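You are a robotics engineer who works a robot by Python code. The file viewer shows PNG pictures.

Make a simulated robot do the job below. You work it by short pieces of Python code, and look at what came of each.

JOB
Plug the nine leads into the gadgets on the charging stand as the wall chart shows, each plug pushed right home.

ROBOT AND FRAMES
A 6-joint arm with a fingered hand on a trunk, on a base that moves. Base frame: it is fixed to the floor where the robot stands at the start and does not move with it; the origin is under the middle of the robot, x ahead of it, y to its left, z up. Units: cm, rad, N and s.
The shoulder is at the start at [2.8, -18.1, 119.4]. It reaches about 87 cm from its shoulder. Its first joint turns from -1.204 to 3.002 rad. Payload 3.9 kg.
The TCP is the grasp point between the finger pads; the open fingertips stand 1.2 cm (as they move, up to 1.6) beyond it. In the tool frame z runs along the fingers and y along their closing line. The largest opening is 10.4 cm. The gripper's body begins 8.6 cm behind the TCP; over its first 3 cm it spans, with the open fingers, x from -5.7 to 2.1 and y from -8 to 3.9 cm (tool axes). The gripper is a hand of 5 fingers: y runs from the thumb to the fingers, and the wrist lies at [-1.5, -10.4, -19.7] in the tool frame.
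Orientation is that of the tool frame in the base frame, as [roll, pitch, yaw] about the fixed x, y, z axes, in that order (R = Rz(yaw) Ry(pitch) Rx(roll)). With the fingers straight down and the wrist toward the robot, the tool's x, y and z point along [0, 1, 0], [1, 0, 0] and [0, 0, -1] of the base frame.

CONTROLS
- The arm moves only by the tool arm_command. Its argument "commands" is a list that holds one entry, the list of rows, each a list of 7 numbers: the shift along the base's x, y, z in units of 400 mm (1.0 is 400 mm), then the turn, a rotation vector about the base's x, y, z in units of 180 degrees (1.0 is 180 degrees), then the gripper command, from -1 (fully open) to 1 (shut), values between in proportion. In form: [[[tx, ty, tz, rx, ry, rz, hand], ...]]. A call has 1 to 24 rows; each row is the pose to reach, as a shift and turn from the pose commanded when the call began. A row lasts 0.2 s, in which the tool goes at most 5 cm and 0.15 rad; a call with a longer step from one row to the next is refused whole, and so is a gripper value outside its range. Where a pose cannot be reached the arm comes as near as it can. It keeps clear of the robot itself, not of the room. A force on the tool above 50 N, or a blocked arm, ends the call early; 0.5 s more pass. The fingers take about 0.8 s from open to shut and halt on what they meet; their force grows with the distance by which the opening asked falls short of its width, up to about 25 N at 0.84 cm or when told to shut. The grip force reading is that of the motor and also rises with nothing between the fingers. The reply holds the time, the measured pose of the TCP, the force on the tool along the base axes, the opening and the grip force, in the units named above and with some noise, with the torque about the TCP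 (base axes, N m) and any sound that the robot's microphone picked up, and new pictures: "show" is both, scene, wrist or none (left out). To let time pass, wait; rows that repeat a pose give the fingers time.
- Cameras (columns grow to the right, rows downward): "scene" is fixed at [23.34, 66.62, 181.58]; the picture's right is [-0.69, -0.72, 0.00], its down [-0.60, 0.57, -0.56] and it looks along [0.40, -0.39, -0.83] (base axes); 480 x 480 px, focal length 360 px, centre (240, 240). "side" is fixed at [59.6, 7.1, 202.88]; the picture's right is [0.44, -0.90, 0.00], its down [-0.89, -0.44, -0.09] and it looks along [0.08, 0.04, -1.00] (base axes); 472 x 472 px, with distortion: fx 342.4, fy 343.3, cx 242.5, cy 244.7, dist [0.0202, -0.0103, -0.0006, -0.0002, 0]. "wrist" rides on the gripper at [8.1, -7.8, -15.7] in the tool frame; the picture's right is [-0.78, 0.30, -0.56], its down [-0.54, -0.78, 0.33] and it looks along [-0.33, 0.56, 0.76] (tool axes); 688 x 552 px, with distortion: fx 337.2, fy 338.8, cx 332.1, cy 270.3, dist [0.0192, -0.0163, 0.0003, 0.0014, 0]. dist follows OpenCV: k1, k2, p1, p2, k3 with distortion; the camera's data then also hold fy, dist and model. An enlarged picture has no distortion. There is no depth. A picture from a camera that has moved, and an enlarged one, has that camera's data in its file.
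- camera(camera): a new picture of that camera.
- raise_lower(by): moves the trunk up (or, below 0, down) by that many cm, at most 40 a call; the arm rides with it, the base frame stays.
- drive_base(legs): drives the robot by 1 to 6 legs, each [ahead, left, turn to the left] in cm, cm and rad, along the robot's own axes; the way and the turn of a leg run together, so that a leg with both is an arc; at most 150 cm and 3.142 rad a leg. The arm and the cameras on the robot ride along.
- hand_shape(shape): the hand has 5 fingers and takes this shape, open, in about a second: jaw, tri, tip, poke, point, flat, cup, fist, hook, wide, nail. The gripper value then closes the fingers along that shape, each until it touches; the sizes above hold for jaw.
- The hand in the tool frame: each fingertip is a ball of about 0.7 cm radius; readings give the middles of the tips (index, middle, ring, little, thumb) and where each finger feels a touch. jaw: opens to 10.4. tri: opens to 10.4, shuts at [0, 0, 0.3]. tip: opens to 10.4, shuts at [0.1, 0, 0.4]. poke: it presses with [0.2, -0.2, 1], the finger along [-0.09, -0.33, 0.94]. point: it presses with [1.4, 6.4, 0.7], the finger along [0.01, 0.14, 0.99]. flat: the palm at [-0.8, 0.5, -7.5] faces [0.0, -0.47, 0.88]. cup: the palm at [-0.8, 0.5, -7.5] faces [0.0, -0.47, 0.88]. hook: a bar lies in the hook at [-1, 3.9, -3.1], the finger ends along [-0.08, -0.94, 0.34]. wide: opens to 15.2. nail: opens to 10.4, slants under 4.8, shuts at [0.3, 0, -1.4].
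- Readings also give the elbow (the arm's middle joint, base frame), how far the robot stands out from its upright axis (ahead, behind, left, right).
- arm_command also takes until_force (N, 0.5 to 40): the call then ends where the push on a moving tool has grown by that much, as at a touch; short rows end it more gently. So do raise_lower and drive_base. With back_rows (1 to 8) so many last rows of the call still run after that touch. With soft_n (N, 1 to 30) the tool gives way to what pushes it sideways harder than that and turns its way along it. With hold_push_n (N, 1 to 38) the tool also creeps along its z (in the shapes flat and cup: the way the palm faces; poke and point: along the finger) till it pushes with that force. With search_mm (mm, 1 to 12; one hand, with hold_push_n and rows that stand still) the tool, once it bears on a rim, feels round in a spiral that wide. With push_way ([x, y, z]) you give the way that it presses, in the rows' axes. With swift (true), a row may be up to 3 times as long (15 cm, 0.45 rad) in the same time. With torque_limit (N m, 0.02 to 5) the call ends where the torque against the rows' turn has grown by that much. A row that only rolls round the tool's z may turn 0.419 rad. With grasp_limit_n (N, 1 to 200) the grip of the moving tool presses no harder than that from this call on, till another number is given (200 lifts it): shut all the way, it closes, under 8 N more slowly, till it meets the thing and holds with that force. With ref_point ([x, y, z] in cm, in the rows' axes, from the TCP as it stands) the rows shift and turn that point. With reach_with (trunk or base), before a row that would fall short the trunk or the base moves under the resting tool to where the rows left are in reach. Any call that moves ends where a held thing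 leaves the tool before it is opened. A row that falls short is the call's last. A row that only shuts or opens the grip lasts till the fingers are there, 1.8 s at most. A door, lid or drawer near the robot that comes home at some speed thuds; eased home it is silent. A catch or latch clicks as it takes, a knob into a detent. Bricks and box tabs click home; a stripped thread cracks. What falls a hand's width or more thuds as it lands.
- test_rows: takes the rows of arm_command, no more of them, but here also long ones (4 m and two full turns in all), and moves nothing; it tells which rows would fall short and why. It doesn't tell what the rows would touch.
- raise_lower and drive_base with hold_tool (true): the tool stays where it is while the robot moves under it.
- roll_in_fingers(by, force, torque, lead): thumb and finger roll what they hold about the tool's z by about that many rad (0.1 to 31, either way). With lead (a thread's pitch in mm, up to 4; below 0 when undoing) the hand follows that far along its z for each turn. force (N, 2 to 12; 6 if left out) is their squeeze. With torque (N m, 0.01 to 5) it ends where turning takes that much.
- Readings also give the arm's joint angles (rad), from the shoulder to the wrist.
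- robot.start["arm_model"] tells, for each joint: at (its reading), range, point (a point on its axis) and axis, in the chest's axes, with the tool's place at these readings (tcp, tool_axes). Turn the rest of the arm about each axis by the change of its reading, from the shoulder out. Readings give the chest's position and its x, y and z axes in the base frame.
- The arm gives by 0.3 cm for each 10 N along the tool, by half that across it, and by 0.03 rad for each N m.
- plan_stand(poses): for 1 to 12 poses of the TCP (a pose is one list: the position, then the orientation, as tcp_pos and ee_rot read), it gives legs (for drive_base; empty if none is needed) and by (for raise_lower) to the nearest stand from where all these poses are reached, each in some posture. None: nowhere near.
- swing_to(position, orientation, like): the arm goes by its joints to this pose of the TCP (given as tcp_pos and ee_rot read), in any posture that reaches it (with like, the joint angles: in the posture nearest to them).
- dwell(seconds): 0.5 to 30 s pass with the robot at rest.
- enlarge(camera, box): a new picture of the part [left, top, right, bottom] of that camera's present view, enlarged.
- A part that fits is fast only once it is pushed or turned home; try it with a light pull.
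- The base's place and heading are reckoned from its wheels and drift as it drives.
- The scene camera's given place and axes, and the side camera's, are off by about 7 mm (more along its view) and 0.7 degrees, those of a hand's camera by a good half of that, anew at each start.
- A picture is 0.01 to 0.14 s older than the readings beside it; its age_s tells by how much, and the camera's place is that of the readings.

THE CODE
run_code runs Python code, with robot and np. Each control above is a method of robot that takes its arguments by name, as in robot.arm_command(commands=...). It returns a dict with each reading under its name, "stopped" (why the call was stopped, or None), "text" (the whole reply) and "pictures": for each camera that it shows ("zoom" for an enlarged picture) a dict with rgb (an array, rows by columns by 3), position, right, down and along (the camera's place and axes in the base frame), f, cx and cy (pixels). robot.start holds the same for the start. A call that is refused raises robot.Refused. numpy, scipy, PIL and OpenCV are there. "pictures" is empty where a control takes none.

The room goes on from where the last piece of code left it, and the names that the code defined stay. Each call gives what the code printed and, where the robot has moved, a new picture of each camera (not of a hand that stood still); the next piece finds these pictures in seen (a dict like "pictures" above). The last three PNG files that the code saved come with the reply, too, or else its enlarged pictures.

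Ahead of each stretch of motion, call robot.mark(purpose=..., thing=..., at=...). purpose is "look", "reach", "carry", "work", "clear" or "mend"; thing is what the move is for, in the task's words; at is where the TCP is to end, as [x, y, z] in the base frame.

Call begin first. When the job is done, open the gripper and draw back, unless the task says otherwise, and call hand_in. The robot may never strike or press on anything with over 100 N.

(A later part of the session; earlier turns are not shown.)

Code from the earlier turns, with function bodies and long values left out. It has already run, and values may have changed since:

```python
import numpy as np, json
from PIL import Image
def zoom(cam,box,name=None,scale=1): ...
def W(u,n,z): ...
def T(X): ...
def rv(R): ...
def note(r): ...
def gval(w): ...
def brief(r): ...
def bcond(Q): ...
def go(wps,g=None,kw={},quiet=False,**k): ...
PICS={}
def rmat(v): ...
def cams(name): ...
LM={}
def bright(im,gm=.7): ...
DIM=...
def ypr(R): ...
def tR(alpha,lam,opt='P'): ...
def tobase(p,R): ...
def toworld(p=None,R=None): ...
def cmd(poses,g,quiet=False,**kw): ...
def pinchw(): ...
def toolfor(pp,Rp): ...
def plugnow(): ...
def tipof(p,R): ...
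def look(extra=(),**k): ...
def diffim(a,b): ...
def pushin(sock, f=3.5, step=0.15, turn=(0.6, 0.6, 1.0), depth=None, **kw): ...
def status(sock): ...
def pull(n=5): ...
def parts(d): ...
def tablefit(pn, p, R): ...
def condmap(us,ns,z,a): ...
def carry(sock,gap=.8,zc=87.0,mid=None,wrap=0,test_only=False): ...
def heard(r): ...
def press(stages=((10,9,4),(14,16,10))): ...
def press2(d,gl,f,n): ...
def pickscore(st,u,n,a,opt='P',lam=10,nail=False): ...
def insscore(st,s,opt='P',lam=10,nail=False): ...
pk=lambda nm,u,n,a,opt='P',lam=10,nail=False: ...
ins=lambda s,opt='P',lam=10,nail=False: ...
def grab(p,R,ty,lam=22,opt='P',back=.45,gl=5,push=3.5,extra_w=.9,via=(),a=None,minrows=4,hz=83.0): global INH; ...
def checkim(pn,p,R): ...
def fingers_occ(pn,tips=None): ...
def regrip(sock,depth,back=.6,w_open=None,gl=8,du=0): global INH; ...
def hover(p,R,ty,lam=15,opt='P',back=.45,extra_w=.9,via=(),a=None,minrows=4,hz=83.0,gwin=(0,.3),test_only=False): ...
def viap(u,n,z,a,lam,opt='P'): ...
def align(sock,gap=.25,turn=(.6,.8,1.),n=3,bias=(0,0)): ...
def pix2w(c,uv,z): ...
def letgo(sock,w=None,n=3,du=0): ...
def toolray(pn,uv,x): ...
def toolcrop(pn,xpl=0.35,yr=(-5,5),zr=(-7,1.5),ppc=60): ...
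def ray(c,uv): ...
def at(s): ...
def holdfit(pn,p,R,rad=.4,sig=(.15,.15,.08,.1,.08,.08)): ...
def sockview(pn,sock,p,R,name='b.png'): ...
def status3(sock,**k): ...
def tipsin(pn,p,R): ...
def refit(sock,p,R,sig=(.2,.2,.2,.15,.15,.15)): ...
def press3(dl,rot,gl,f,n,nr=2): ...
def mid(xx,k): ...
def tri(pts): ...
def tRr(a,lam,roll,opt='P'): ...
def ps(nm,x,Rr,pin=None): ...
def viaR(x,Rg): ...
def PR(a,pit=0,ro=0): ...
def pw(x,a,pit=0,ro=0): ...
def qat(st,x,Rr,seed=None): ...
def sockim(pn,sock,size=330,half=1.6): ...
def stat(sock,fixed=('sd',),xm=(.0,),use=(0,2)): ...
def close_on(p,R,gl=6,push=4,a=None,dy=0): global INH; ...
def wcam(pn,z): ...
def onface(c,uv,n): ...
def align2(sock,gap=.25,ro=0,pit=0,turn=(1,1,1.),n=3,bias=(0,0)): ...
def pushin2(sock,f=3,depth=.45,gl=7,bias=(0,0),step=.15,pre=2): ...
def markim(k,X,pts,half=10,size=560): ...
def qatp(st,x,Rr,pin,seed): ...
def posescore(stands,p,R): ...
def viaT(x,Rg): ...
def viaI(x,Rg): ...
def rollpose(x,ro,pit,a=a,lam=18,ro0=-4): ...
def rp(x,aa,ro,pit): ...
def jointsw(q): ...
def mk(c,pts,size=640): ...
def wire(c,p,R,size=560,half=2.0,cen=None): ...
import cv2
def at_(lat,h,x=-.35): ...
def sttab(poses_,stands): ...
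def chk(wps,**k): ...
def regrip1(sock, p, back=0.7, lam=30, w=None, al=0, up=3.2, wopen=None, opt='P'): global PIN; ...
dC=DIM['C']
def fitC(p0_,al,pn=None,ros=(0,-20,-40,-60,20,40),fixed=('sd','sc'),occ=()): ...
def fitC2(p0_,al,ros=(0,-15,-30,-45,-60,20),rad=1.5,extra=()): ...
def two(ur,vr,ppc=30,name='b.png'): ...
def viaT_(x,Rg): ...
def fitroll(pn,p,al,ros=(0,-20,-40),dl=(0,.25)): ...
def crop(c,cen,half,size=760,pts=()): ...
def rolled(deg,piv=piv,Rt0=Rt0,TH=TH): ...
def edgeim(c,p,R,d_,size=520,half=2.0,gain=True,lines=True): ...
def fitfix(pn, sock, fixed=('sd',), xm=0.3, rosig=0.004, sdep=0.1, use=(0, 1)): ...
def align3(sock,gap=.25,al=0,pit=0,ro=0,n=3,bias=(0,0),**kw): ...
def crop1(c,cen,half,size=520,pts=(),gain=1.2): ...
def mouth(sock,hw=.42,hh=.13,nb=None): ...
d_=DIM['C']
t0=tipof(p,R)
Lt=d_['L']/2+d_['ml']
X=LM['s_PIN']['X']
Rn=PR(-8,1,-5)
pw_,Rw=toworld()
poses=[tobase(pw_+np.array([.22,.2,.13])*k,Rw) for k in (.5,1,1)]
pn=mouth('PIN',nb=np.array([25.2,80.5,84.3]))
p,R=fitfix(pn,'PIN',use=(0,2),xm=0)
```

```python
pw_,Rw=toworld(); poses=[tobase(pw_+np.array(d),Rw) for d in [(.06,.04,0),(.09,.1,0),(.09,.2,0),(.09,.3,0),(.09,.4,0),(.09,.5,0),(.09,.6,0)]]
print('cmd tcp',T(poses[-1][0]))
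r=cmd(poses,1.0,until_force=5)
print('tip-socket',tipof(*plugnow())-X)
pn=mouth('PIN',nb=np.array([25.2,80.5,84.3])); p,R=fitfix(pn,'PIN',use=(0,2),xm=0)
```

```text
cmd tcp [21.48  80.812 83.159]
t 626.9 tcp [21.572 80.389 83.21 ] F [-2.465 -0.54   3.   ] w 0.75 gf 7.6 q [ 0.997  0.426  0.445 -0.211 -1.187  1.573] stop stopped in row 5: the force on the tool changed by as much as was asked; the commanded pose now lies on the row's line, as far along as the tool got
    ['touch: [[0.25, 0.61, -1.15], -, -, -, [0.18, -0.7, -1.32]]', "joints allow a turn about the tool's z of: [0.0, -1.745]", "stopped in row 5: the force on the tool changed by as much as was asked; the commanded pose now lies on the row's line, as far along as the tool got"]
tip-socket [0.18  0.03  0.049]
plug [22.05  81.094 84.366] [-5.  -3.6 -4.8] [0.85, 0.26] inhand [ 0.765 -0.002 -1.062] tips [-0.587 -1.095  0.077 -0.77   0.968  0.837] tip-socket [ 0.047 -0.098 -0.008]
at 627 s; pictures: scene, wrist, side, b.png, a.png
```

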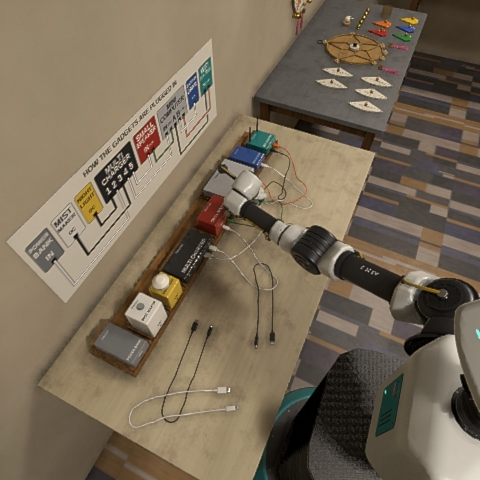

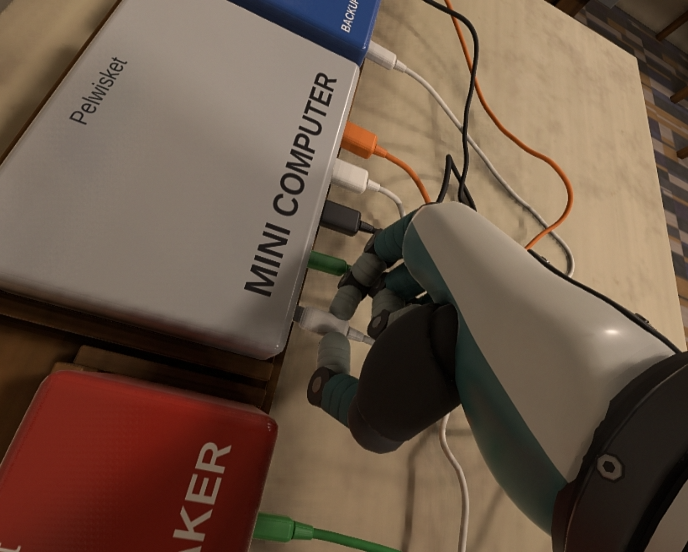

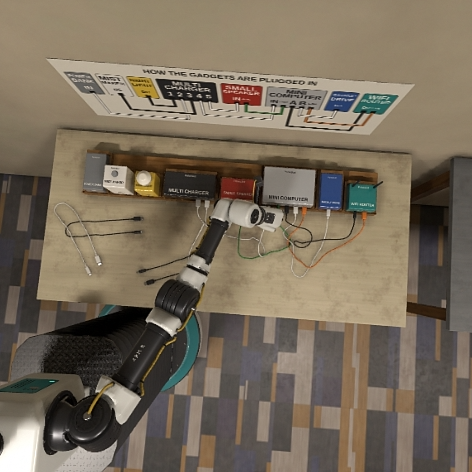

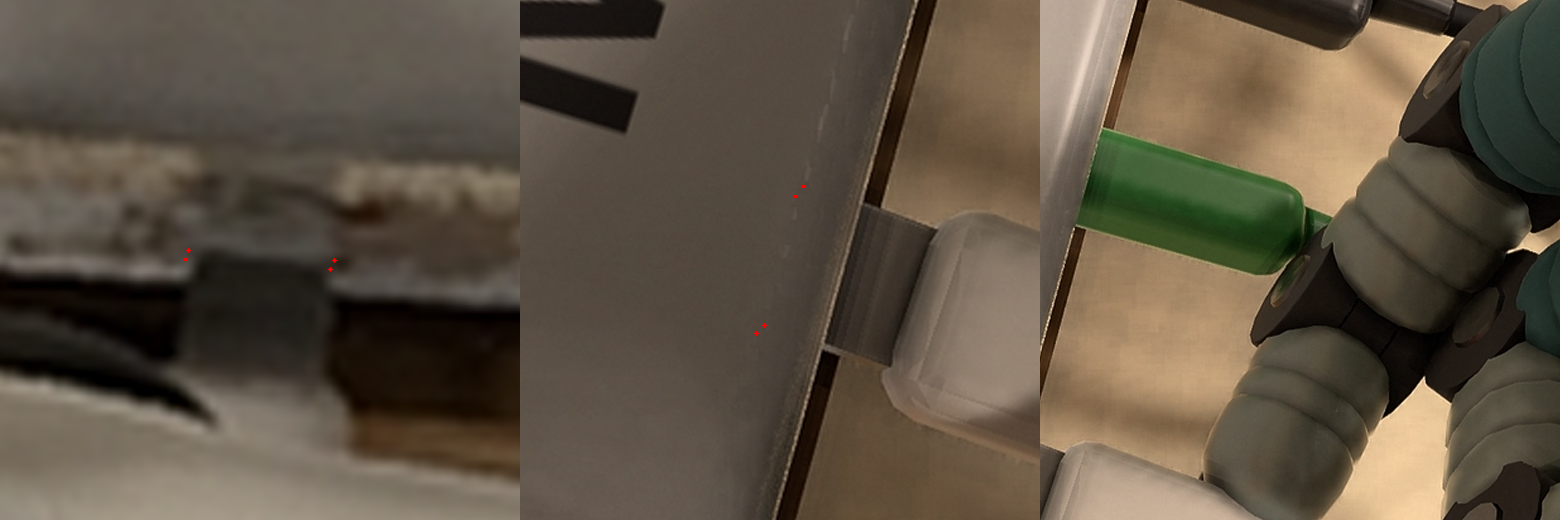

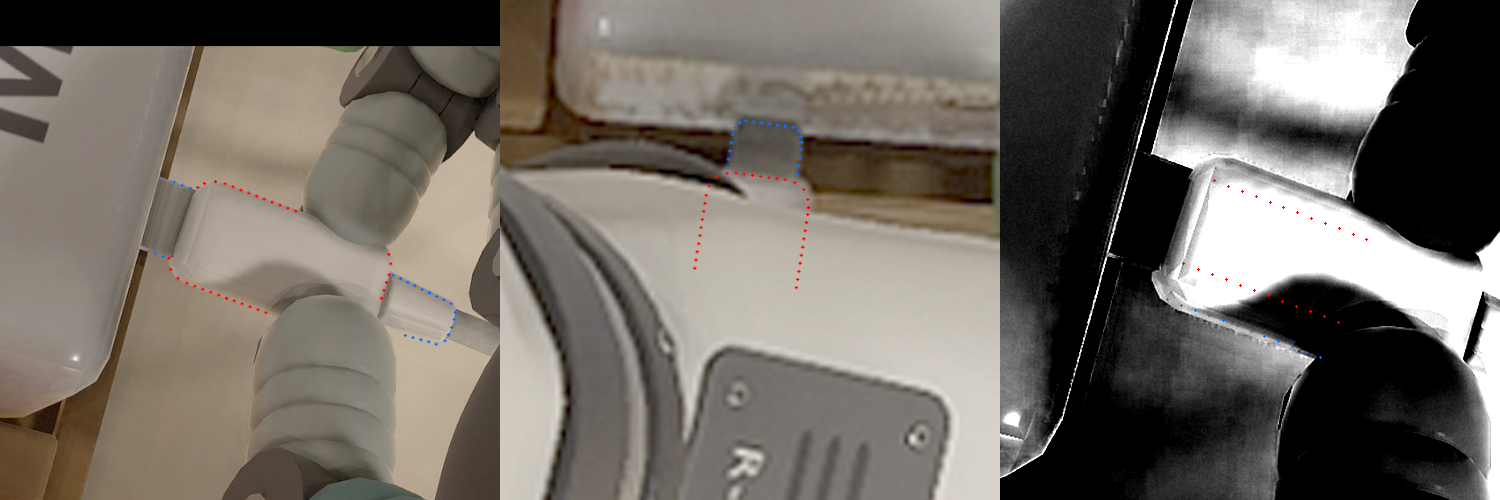

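```python
p,R=plugnow(); t0=tipof(p,R); a_,pi_,ro_=ypr(R); poses=[]
for i in range(1,7):
    k=min(1,i/4); Rk=PR(a_-2.5*k,-pi_+1.5*k,ro_); poses.append(tobase(*toolfor(t0+[0,.1*i,0]-Rk[:,0]*Lt,Rk)))
print('cmd tcp',T(poses[-1][0]))
r=cmd(poses,1.0,until_force=7)
print('tip-socket',tipof(*plugnow())-X)
pn=mouth('PIN',nb=np.array([25.2,80.5,84.3])); p,R=fitfix(pn,'PIN',use=(0,2),xm=0)
```

```text
cmd tcp [21.46  80.983 83.275]
t 628.2 tcp [21.41  80.388 83.14 ] F [-1.446 -4.803  2.3  ] w 0.76 gf 7.1 q [ 1.15   0.41   0.155 -0.297 -1.077  1.628] stop None
    ['touch: [[0.29, 0.58, -1.1], -, -, -, [0.14, -0.68, -1.33]]', 'out of reach, approached as far as the arm can: row 5 (row 5: the arm is stretched; short by 0.4 cm and 0.017 rad)', "joints allow a turn about the tool's z of: [0.0, 0.0]"]
tip-socket [-0.036 -0.089 -0.137]
plug [21.972 81.207 84.383] [-5.5 -3.  -4.6] [0.85, 0.17] inhand [ 0.754 -0.028 -1.131] tips [-0.652 -1.046  0.063 -0.719  1.088  0.795] tip-socket [-0.018  0.015  0.031]
at 628 s; pictures: scene, wrist, side, b.png, a.png
```

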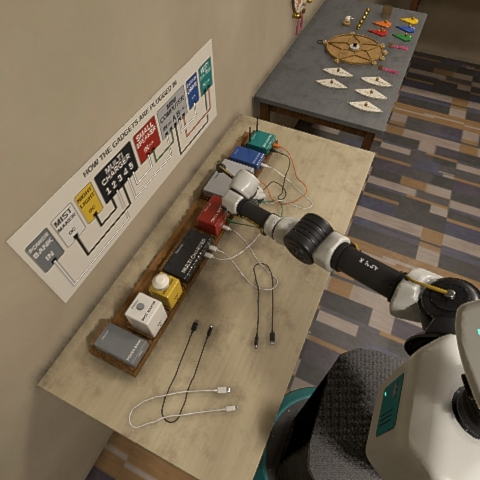

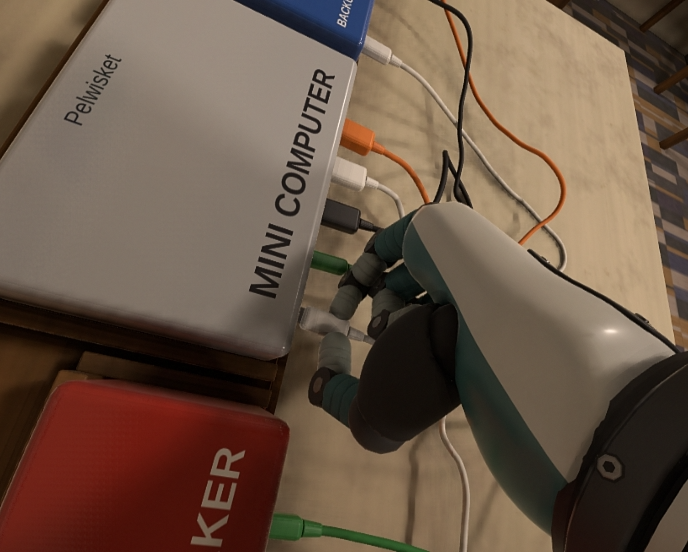

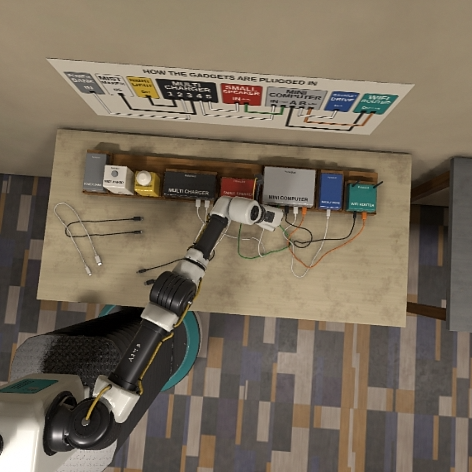

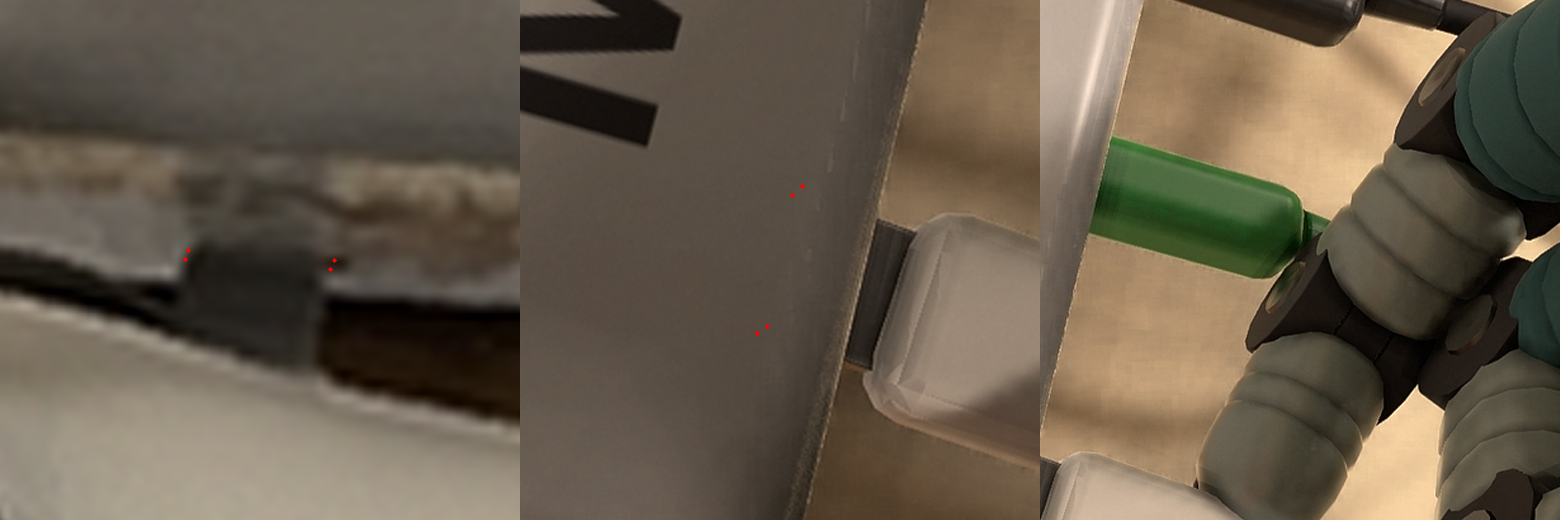

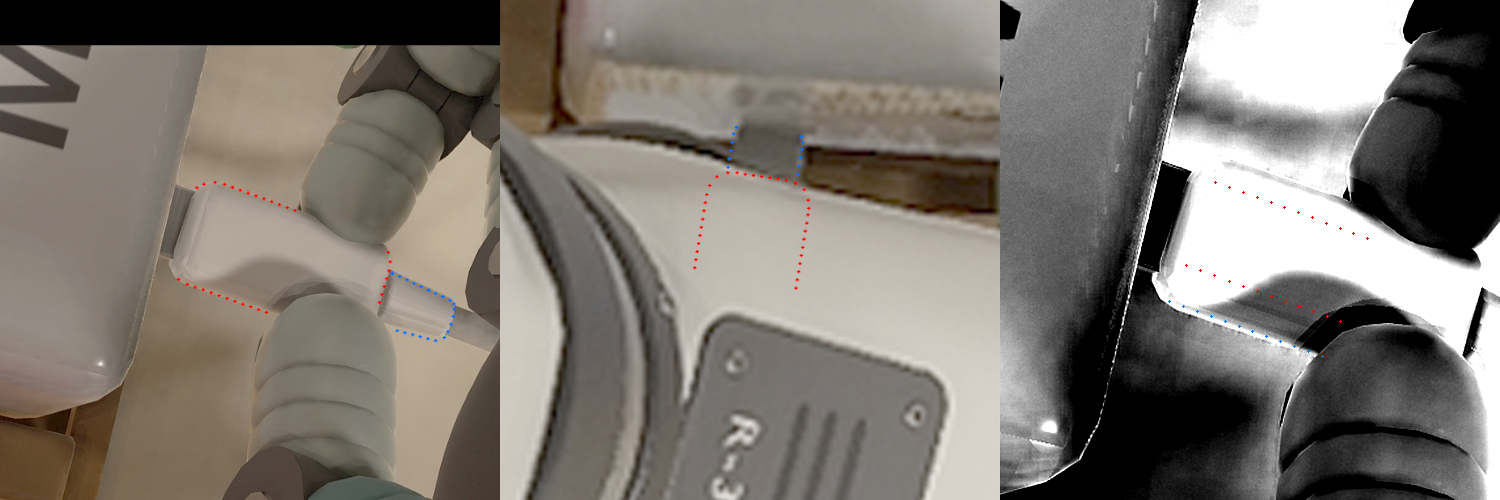

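```python
robot.mark(purpose='mend',thing='white lead, small plug: gain reach at the PC',at=list(W(*pinchw())))
pw_,Rw=toworld(); poses=[tobase(pw_+np.array(d),Rw) for d in [(0,-.2,0),(0,-.4,0)]]
print('cmd tcp',T(poses[-1][0])); r=cmd(poses,1.0)
r=note(robot.raise_lower(by=-7,hold_tool=True)); brief(r)
print('tip-socket',tipof(*plugnow())-X)
pn=mouth('PIN',nb=np.array([25.2,80.5,84.3])); p,R=fitfix(pn,'PIN',use=(0,2),xm=0)
```

```text
cmd tcp [21.413 79.988 83.14 ]
t 629.3 tcp [21.277 80.376 83.14 ] F [-1.218 -0.92   0.1  ] w 0.7 gf 3.0 q [ 1.045  0.417  0.363 -0.237 -1.182  1.593] stop None
    ['touch: [[0.51, 0.6, -0.92], -, -, -, [0.49, -0.67, -0.86]]', "joints allow a turn about the tool's z of: [0.0, -1.745]"]
t 631.1 tcp [21.309 80.127 83.28 ] F [ 0.114 -0.259 -0.6  ] w 0.67 gf 3.0 q [ 0.965  0.475  0.834 -0.136 -1.52   1.515] stop None
    ['touch: [[0.23, 0.65, -1.04], -, -, -, [0.25, -0.73, -0.91]]']
tip-socket [-0.131 -0.246  0.176]
plug [21.872 80.979 84.48 ] [-12.   -2.5  -4.7] [0.89, 0.2] inhand [ 0.787  0.024 -1.02 ] tips [-0.628 -1.164 -0.032 -0.683  1.032  0.921] tip-socket [ 0.104 -0.246  0.143]
at 631 s; pictures: scene, wrist, side, b.png, a.png
```

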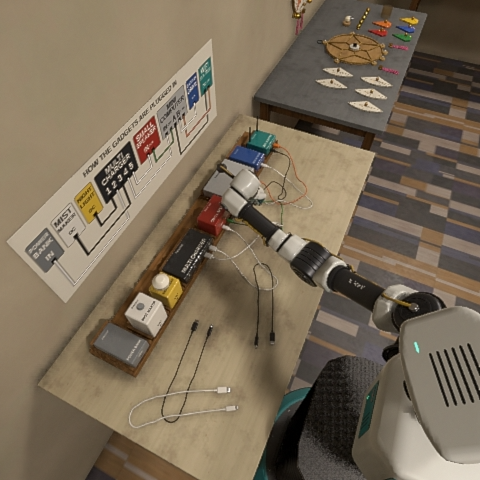

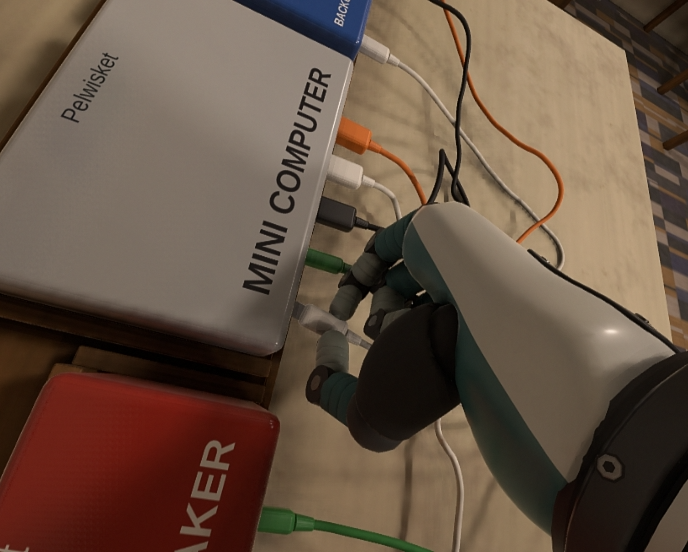

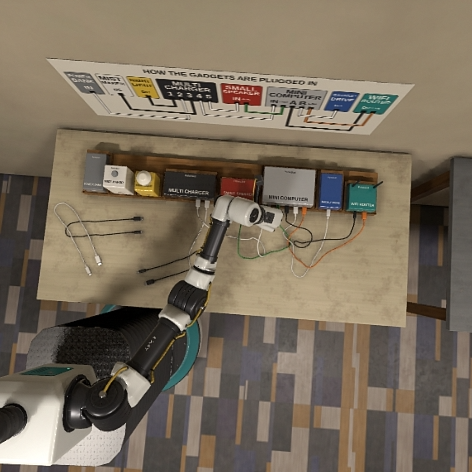

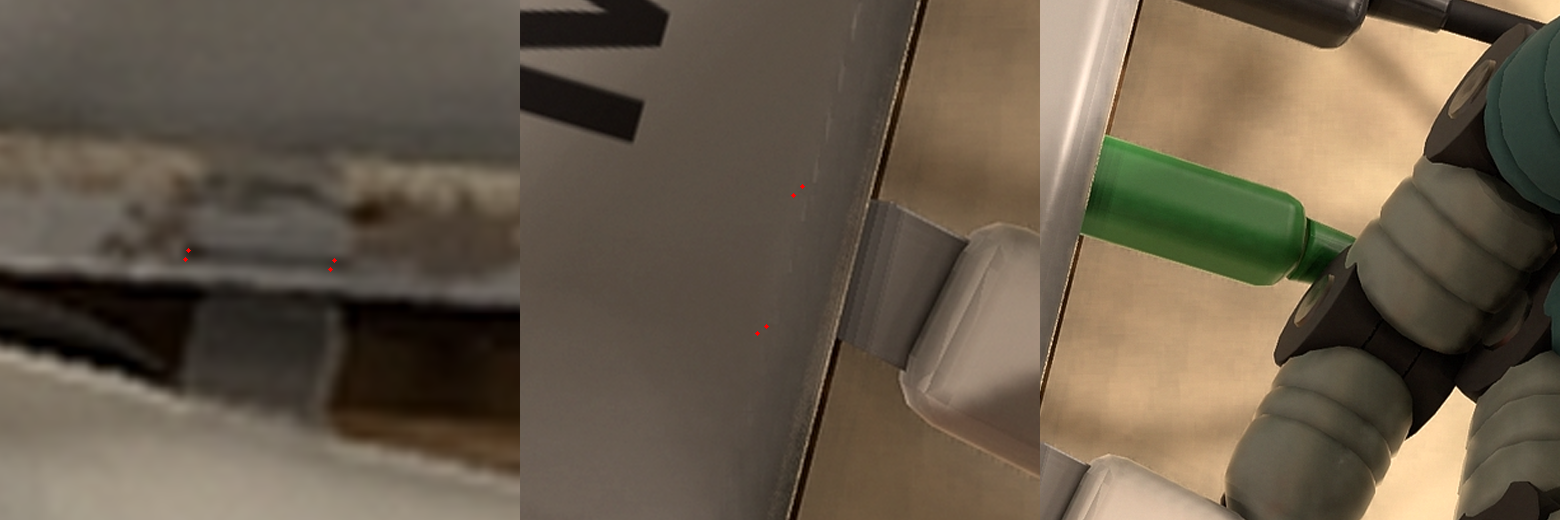

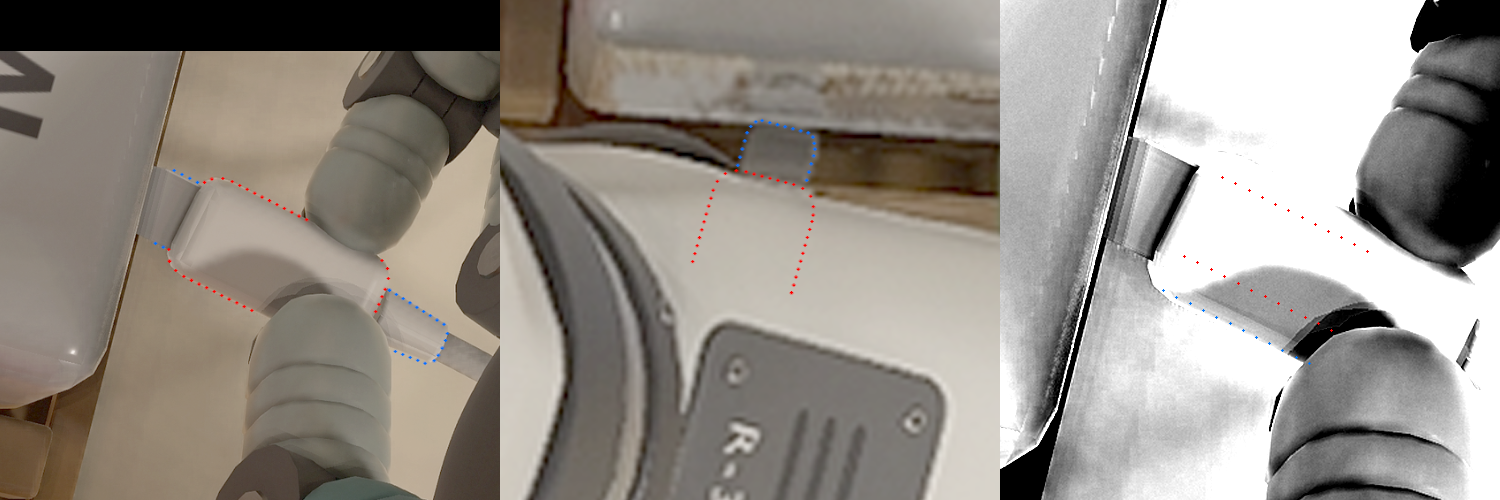

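```python
robot.mark(purpose='work',thing='white lead, small plug into the PC IN socket',at=list(W(*pinchw())))
r=align3('PIN',gap=.17,al=-8,pit=3,ro=-4.7,n=4,bias=(0.08,0.02),grasp_limit_n=7)
print('tip-socket',tipof(*plugnow())-X)
pn=mouth('PIN',nb=np.array([25.2,80.5,84.3])); p,R=fitfix(pn,'PIN',use=(0,2),xm=0)
```

```text
t 632.4 tcp [21.268 80.132 83.18 ] F [-1.816 -2.726  1.8  ] w 0.67 gf 7.0 q [ 0.953  0.483  0.848 -0.113 -1.501  1.457] stop None
    ['touch: [[0.26, 0.58, -1.01], -, -, -, [0.37, -0.6, -0.91]]', "joints allow a turn about the tool's z of: [0.349, -2.094]"]
tip-socket [-0.082 -0.199  0.038]
plug [21.935 80.967 84.299] [-9.1 -2.6 -4.8] [0.81, 0.24] inhand [ 0.761  0.026 -0.987] tips [-0.43  -1.069  0.284 -0.675  1.018  0.959] tip-socket [ 0.071 -0.241 -0.039]
at 632 s; pictures: scene, wrist, side, b.png, a.png
```

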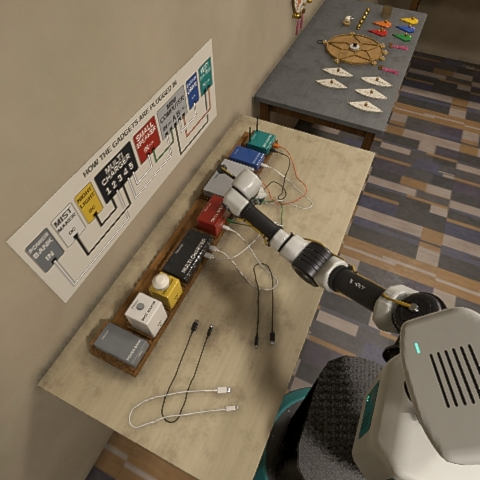

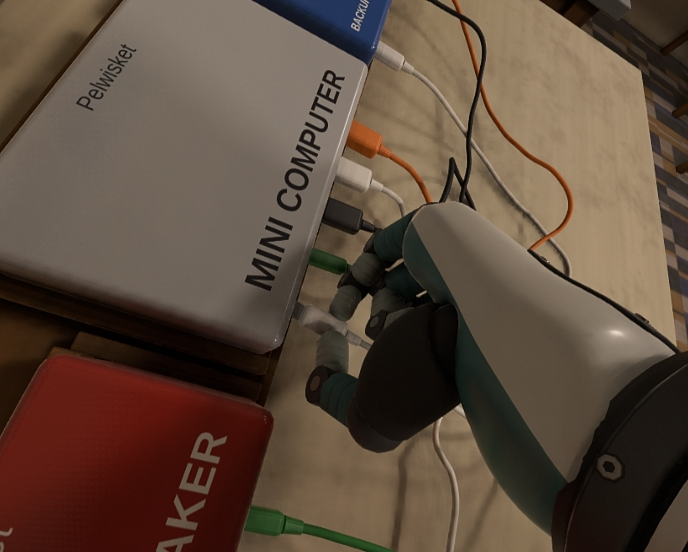

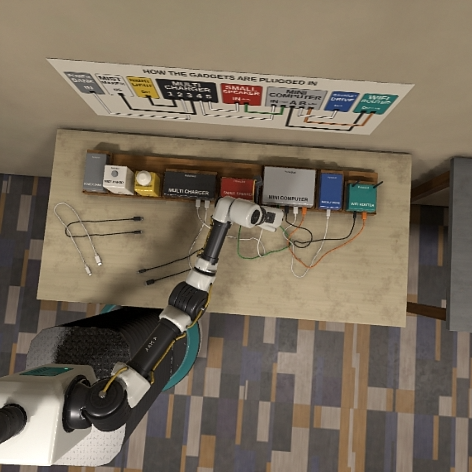

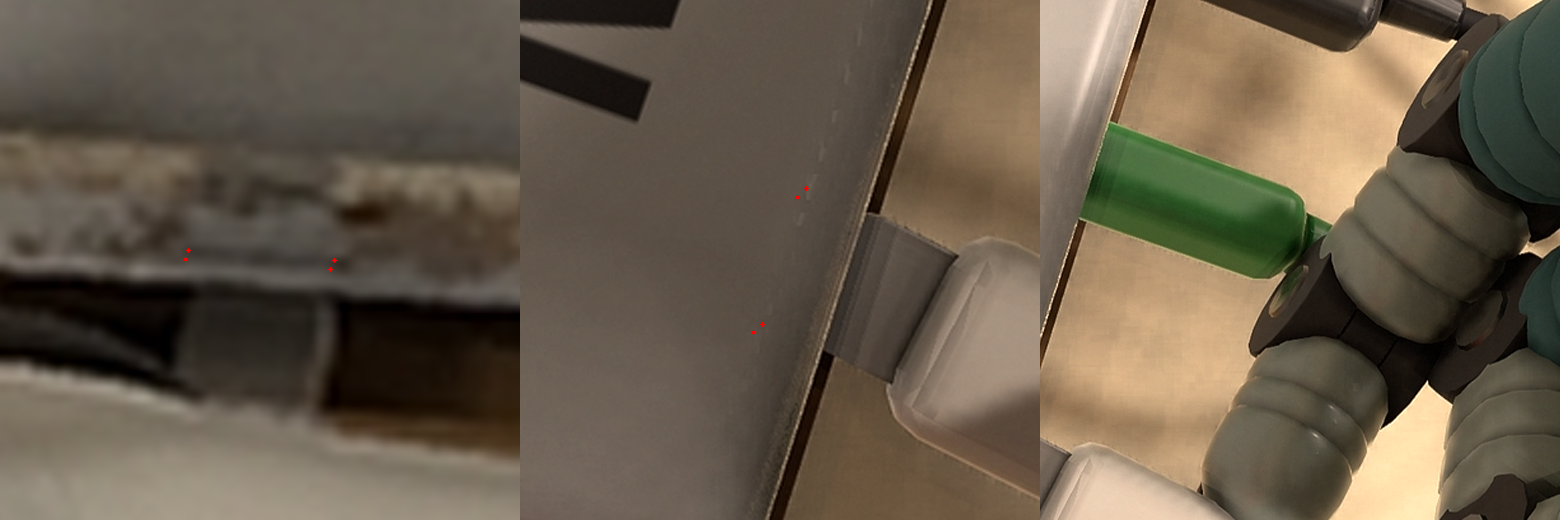

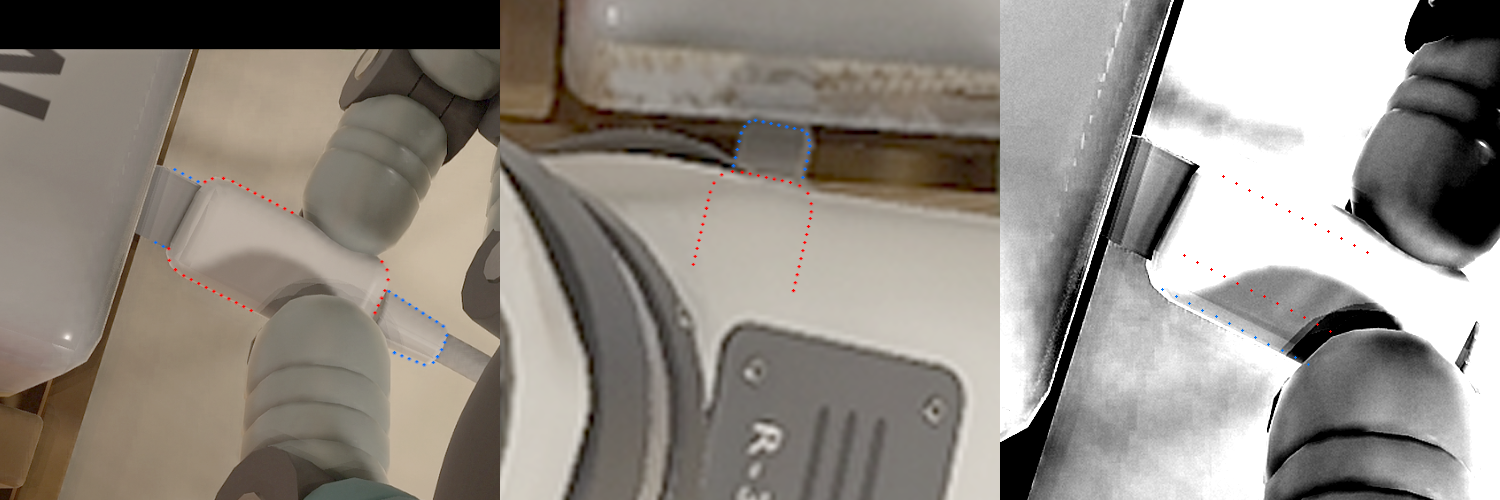

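```python
two((-12,40),(46,88),18)
a=zoom('scene',[205,185,315,295]); b=zoom('wrist',[330,330,600,551])
Image.fromarray(np.hstack([cv2.resize(a['rgb'],(700,700)),cv2.resize(b['rgb'],(860,700))])).save('c.png')
```

```text
at 632 s; pictures: b.png, c.png
```

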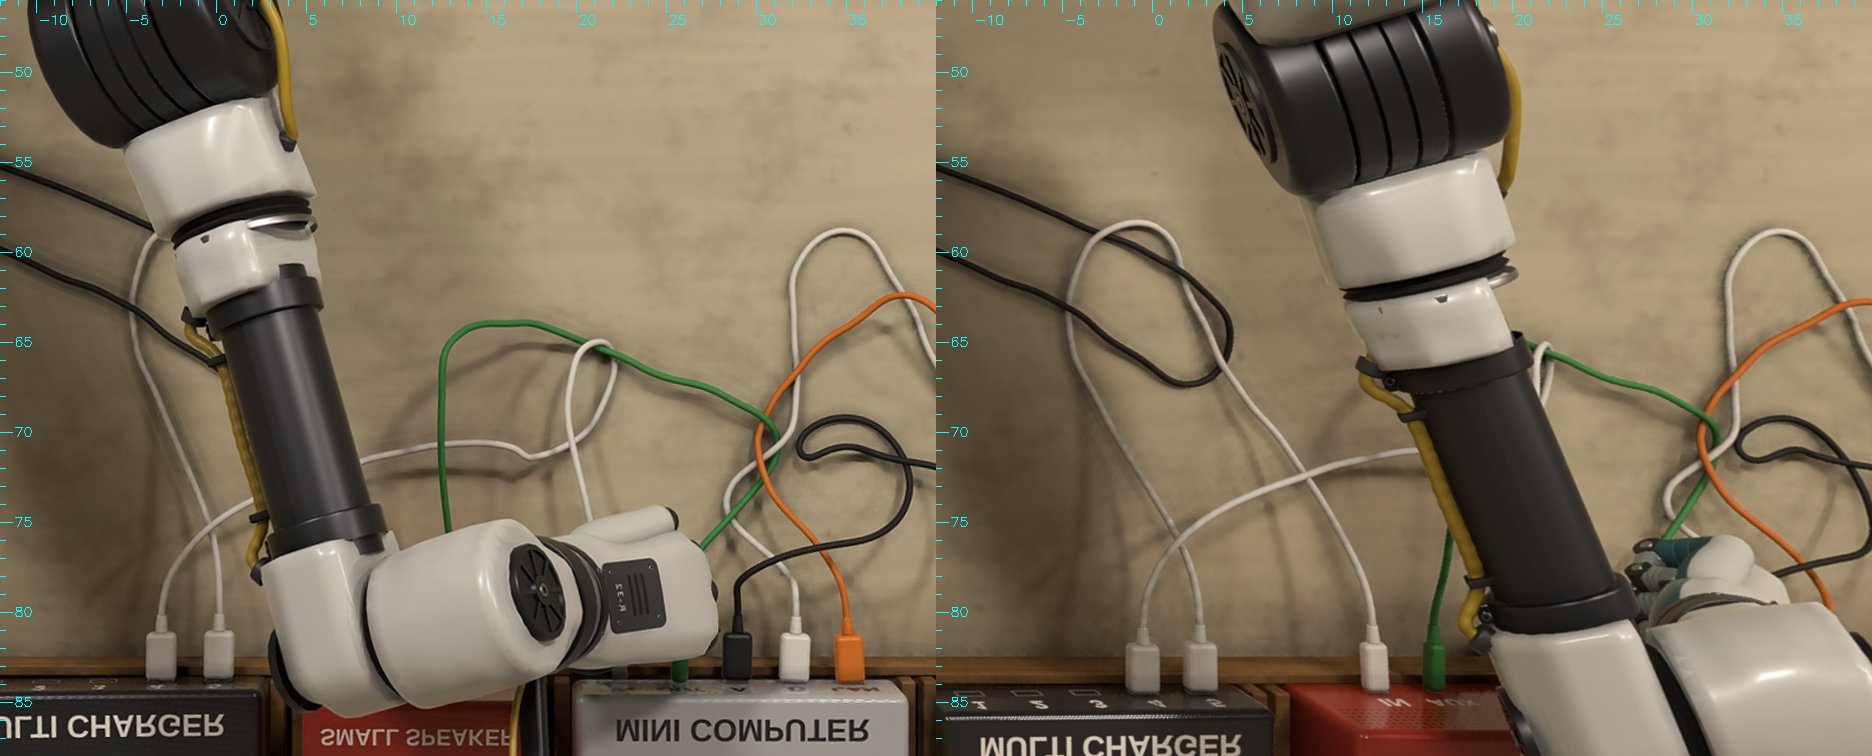

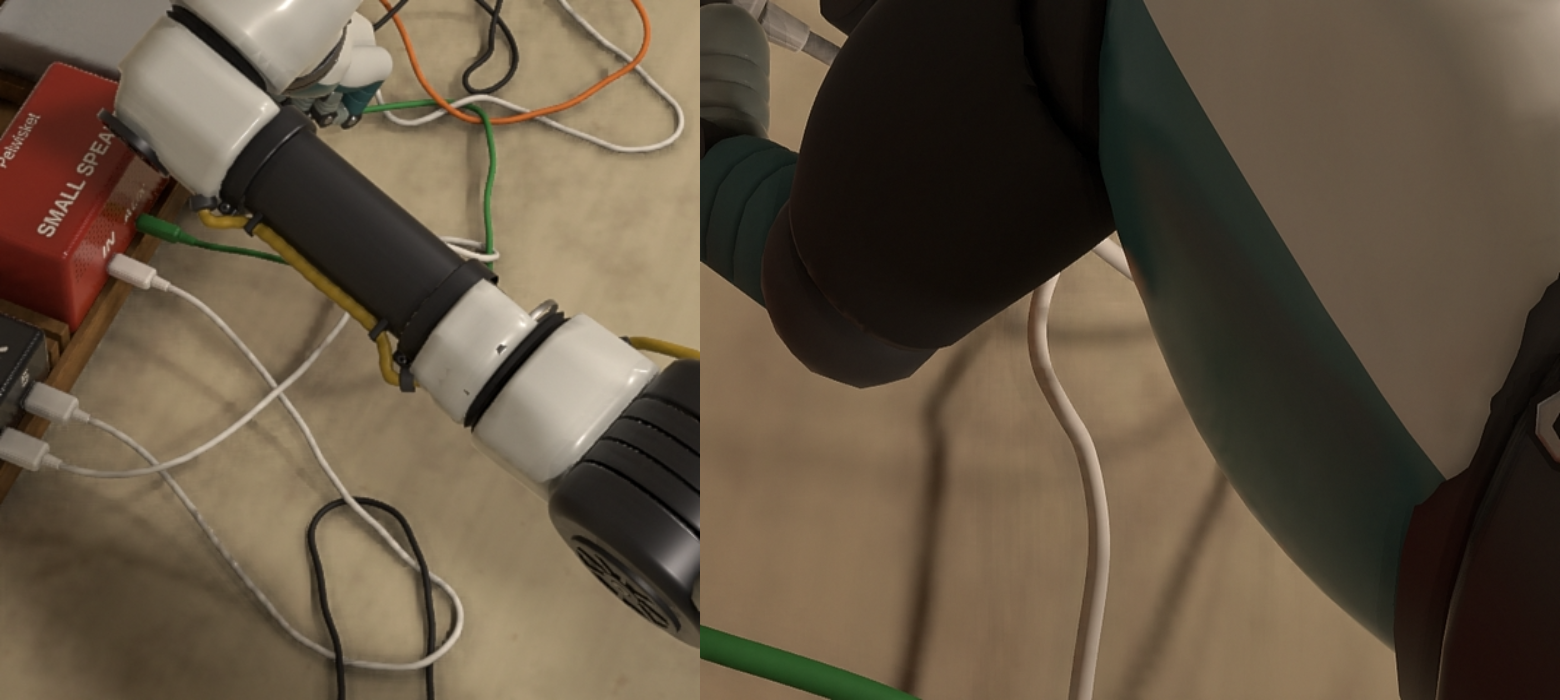

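```python
p,R=plugnow(); a_,pi_,ro_=ypr(R)
wps=[pw(p+[-.25,-1.2,.1],a_,-pi_,ro_),pw([20.6,77.3,83.6],8,0,ro_),pw([19.6,75.0,81.5],24,0,ro_)]
Q=chk(wps,vmax=2.5)
assert bcond(Q).max()<-.08
robot.mark(purpose='mend',thing='white lead, small plug: set down to grip anew',at=list(W(19.6,74.5,80.6)))
r=go(wps,1.0,vmax=2.5)
pw_,Rw=toworld(); r=cmd([tobase(pw_+[0,0,-.15*i],Rw) for i in range(1,8)],1.0,until_force=2)
print(pinchw(),plugnow()[0])
pn=look(); c=cams(pn)[PICS[pn]['pinch']]; Image.fromarray(bright(c['rgb'])).save('a.png')
```

```text
rows 6 err 0.0001 margin 0.47 min|j6| 1.39 maxstep 0.17 end [ 0.475  0.72   1.401  0.398 -1.394  1.108]
cond [-0.21 -0.25 -0.29 -0.3  -0.3  -0.3  -0.3 ] q2min 0.48 body 0.72
every row is in reach
fingertips at the last pose, as now bent (base frame): [[77.0, 8.0, 81.6], [75.1, 6.8, 85.7], [73.8, 5.5, 86.0], [72.9, 4.6, 86.2], [75.3, 9.4, 82.1]]
t 634.9 tcp [19.505 73.939 80.47 ] F [ 0.373 -0.145  0.5  ] w 0.76 gf 2.8 q [ 0.464  0.733  1.428  0.41  -1.408  1.114] stop None
    ['touch: [[0.26, 0.63, -1.0], -, -, -, [0.22, -0.7, -0.86]]', "joints allow a turn about the tool's z of: [1.222, -1.745]"]
t 636.9 tcp [19.348 73.979 79.72 ] F [0.13  0.057 0.8  ] w 0.76 gf 3.2 q [ 0.456  0.721  1.415  0.4   -1.389  1.114] stop stopped in row 7: the force on the tool changed by as much as was asked; the commanded pose now lies on the row's line, as far along as the tool got
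    ['touch: [[0.3, 0.57, -1.05], -, -, -, [0.25, -0.7, -0.89]]', "joints allow a turn about the tool's z of: [1.222, -1.571]", "stopped in row 7: the force on the tool changed by as much as was asked; the commanded pose now lies on the row's line, as far along as the tool got"]
[19.848 74.36  81.457] [19.661 74.869 80.854]
w210 n 9 jit [-0.113 -0.032 -0.071 -0.    -0.001 -0.001] tool [19.602 74.285 79.594]
at 637 s; pictures: scene, wrist, side, a.png
```

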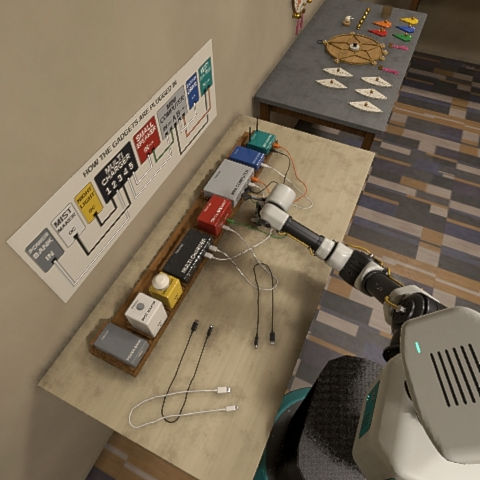

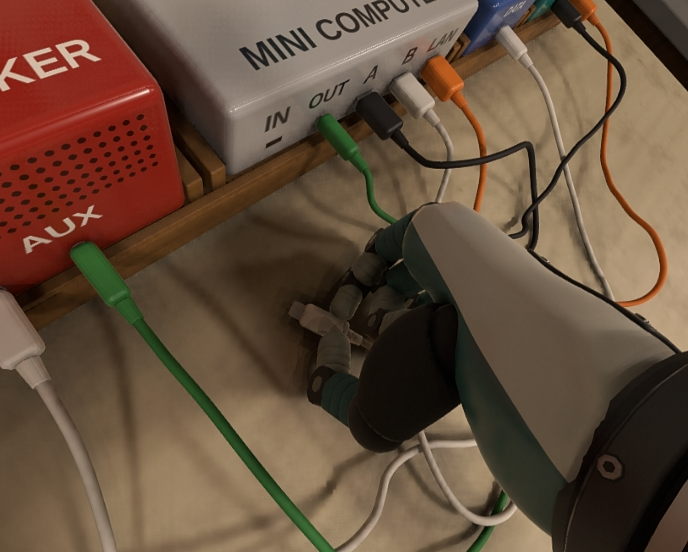

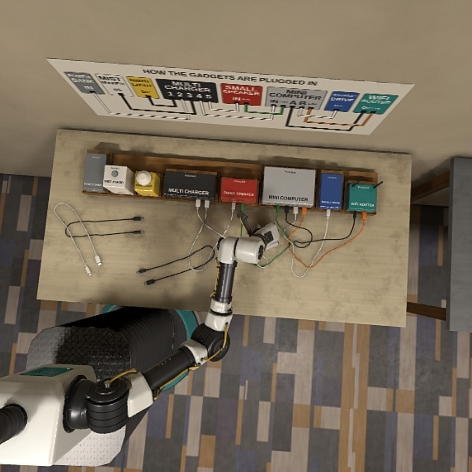

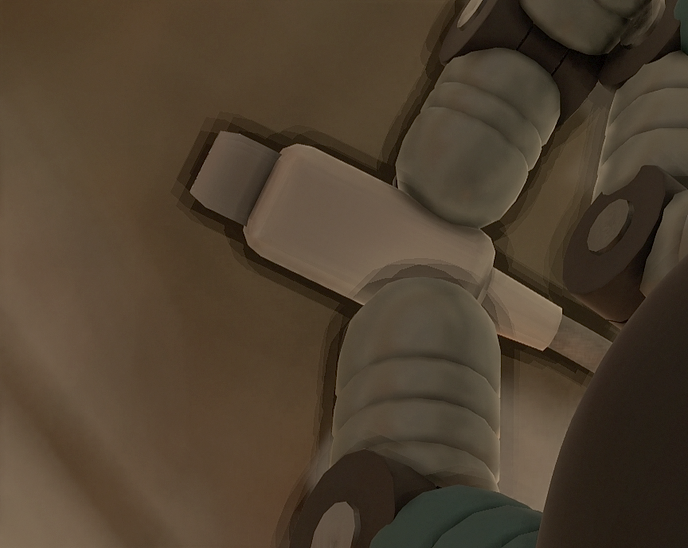

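```python
p,R=plugnow(); x0=pinchw(); _,Rw=toworld(); Rg=tR(19,22); gv=gval(2.2)
poses=[viaR(x0,Rw),viaR(x0+[0,0,.1],Rw)]+[viaR(x0+[0,0,.1+.7*k],rmat(rv(Rg@Rw.T)*k)@Rw) for k in (.33,.66,1,1)]
r=cmd(poses,gv)
pn=look(); c=cams(pn)[PICS[pn]['pinch']]; 
p2,R2=fitroll(pn,p,22,ros=(40,20,0,-20,-40),dl=(-.2,0,.2))
Image.fromarray(np.hstack([bright(c['rgb']),cv2.resize(edgeim(c,p2,R2,dC,552,lines=False),(552,552))])).save('b.png')
```

```text
t 639.1 tcp [19.71  74.246 80.48 ] F [ 0.409 -0.052  0.   ] w 2.34 gf 0.1 q [ 0.305  0.71   1.553  0.182 -1.25   1.415] stop None
    ["joints allow a turn about the tool's z of: [1.571, -1.047]"]
w211 n 16 jit [-0.154  0.031  0.032  0.    -0.001  0.   ] tool [19.945 74.695 80.423]
4.61 [19.701 74.722 80.744] [ -4.   10.3 -16.1] [0.74]
1.84 [19.853 74.712 80.65 ] [12.6  1.4  0.1] [0.28]
1.73 [19.811 74.674 80.842] [ 14.6   5.2 -39.6] [0.25]
1.69 [19.629 74.737 80.851] [17.2  1.5 41.6] [0.23]
tips [ 0.362 -2.092  1.07  -1.158  1.314  1.243]
Traceback (most recent call last):
  File "code393", line 6, in <module>
    Image.fromarray(np.hstack([bright(c['rgb']),cv2.resize(edgeim(c,p2,R2,dC,552,lines=False),(552,552))])).save('b.png')
                    ~~~~~~~~~^^^^^^^^^^^^^^^^^^^^^^^^^^^^^^^^^^^^^^^^^^^^^^^^^^^^^^^^^^^^^^^^^^^^^^^^^^^^^
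ValueError: all the input array dimensions except for the concatenation axis must match exactly, but along dimension 0, the array at index 0 has size 548 and the array at index 1 has size 552
at 639 s; pictures: scene, wrist, side, a.png
```

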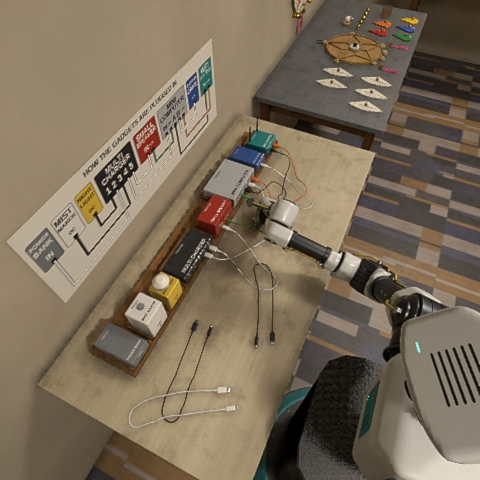

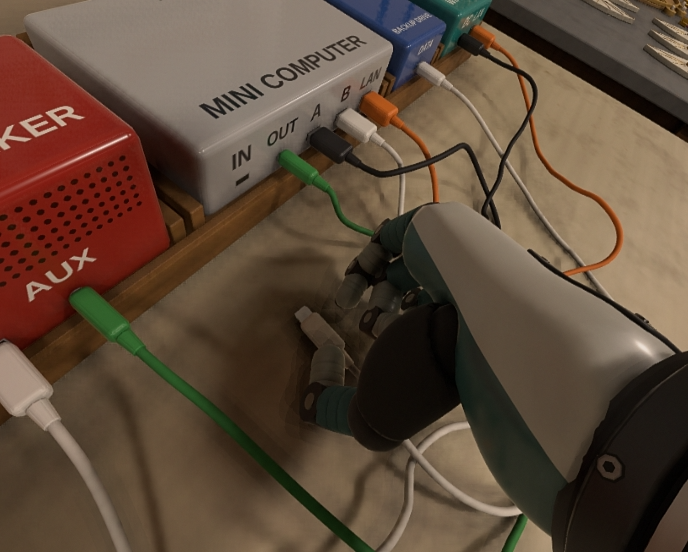

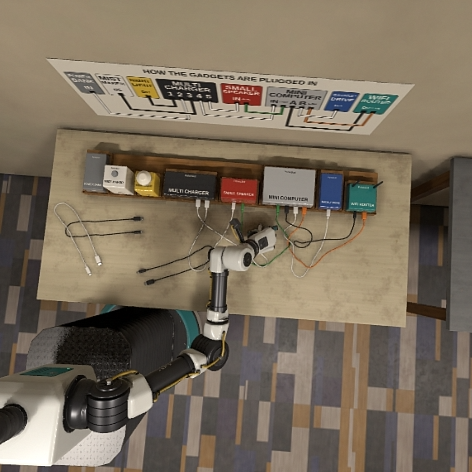

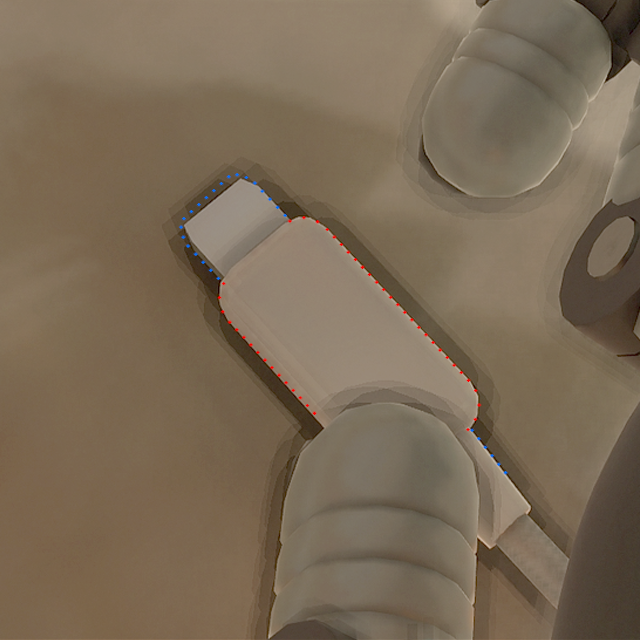

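```python
p2,R2=fitroll(pn,np.array([19.7,74.65,80.7]),-6,ros=(30,15,0,-15,-30,-45),dl=(-.1,0,.1))
Image.fromarray(np.hstack([edgeim(c,p2,R2,dC,700,lines=False),edgeim(c,p2,R2,dC,700,lines=True)])).save('b.png')
print('cam',c['position'])
def two2(ur,vr,ppc): two(ur,(max(vr),min(vr)),ppc,name='c.png')
two2((8,32),(58,84),36)
```

```text
4.9 [19.737 74.748 80.66 ] [-9.3 -1.3  0.4] [0.76]
4.84 [19.736 74.751 80.663] [-9.2 -1.   0.7] [0.8]
4.84 [19.67  74.729 80.814] [ -9.3  -1.5 -31.1] [0.79]
4.84 [19.67  74.729 80.813] [ -9.3  -1.5 -31.1] [0.79]
tips [ 0.522 -2.019  1.153 -1.306  1.232  1.327]
cam [12.368 73.649 98.051]
at 639 s; pictures: a.png, b.png, c.png
```

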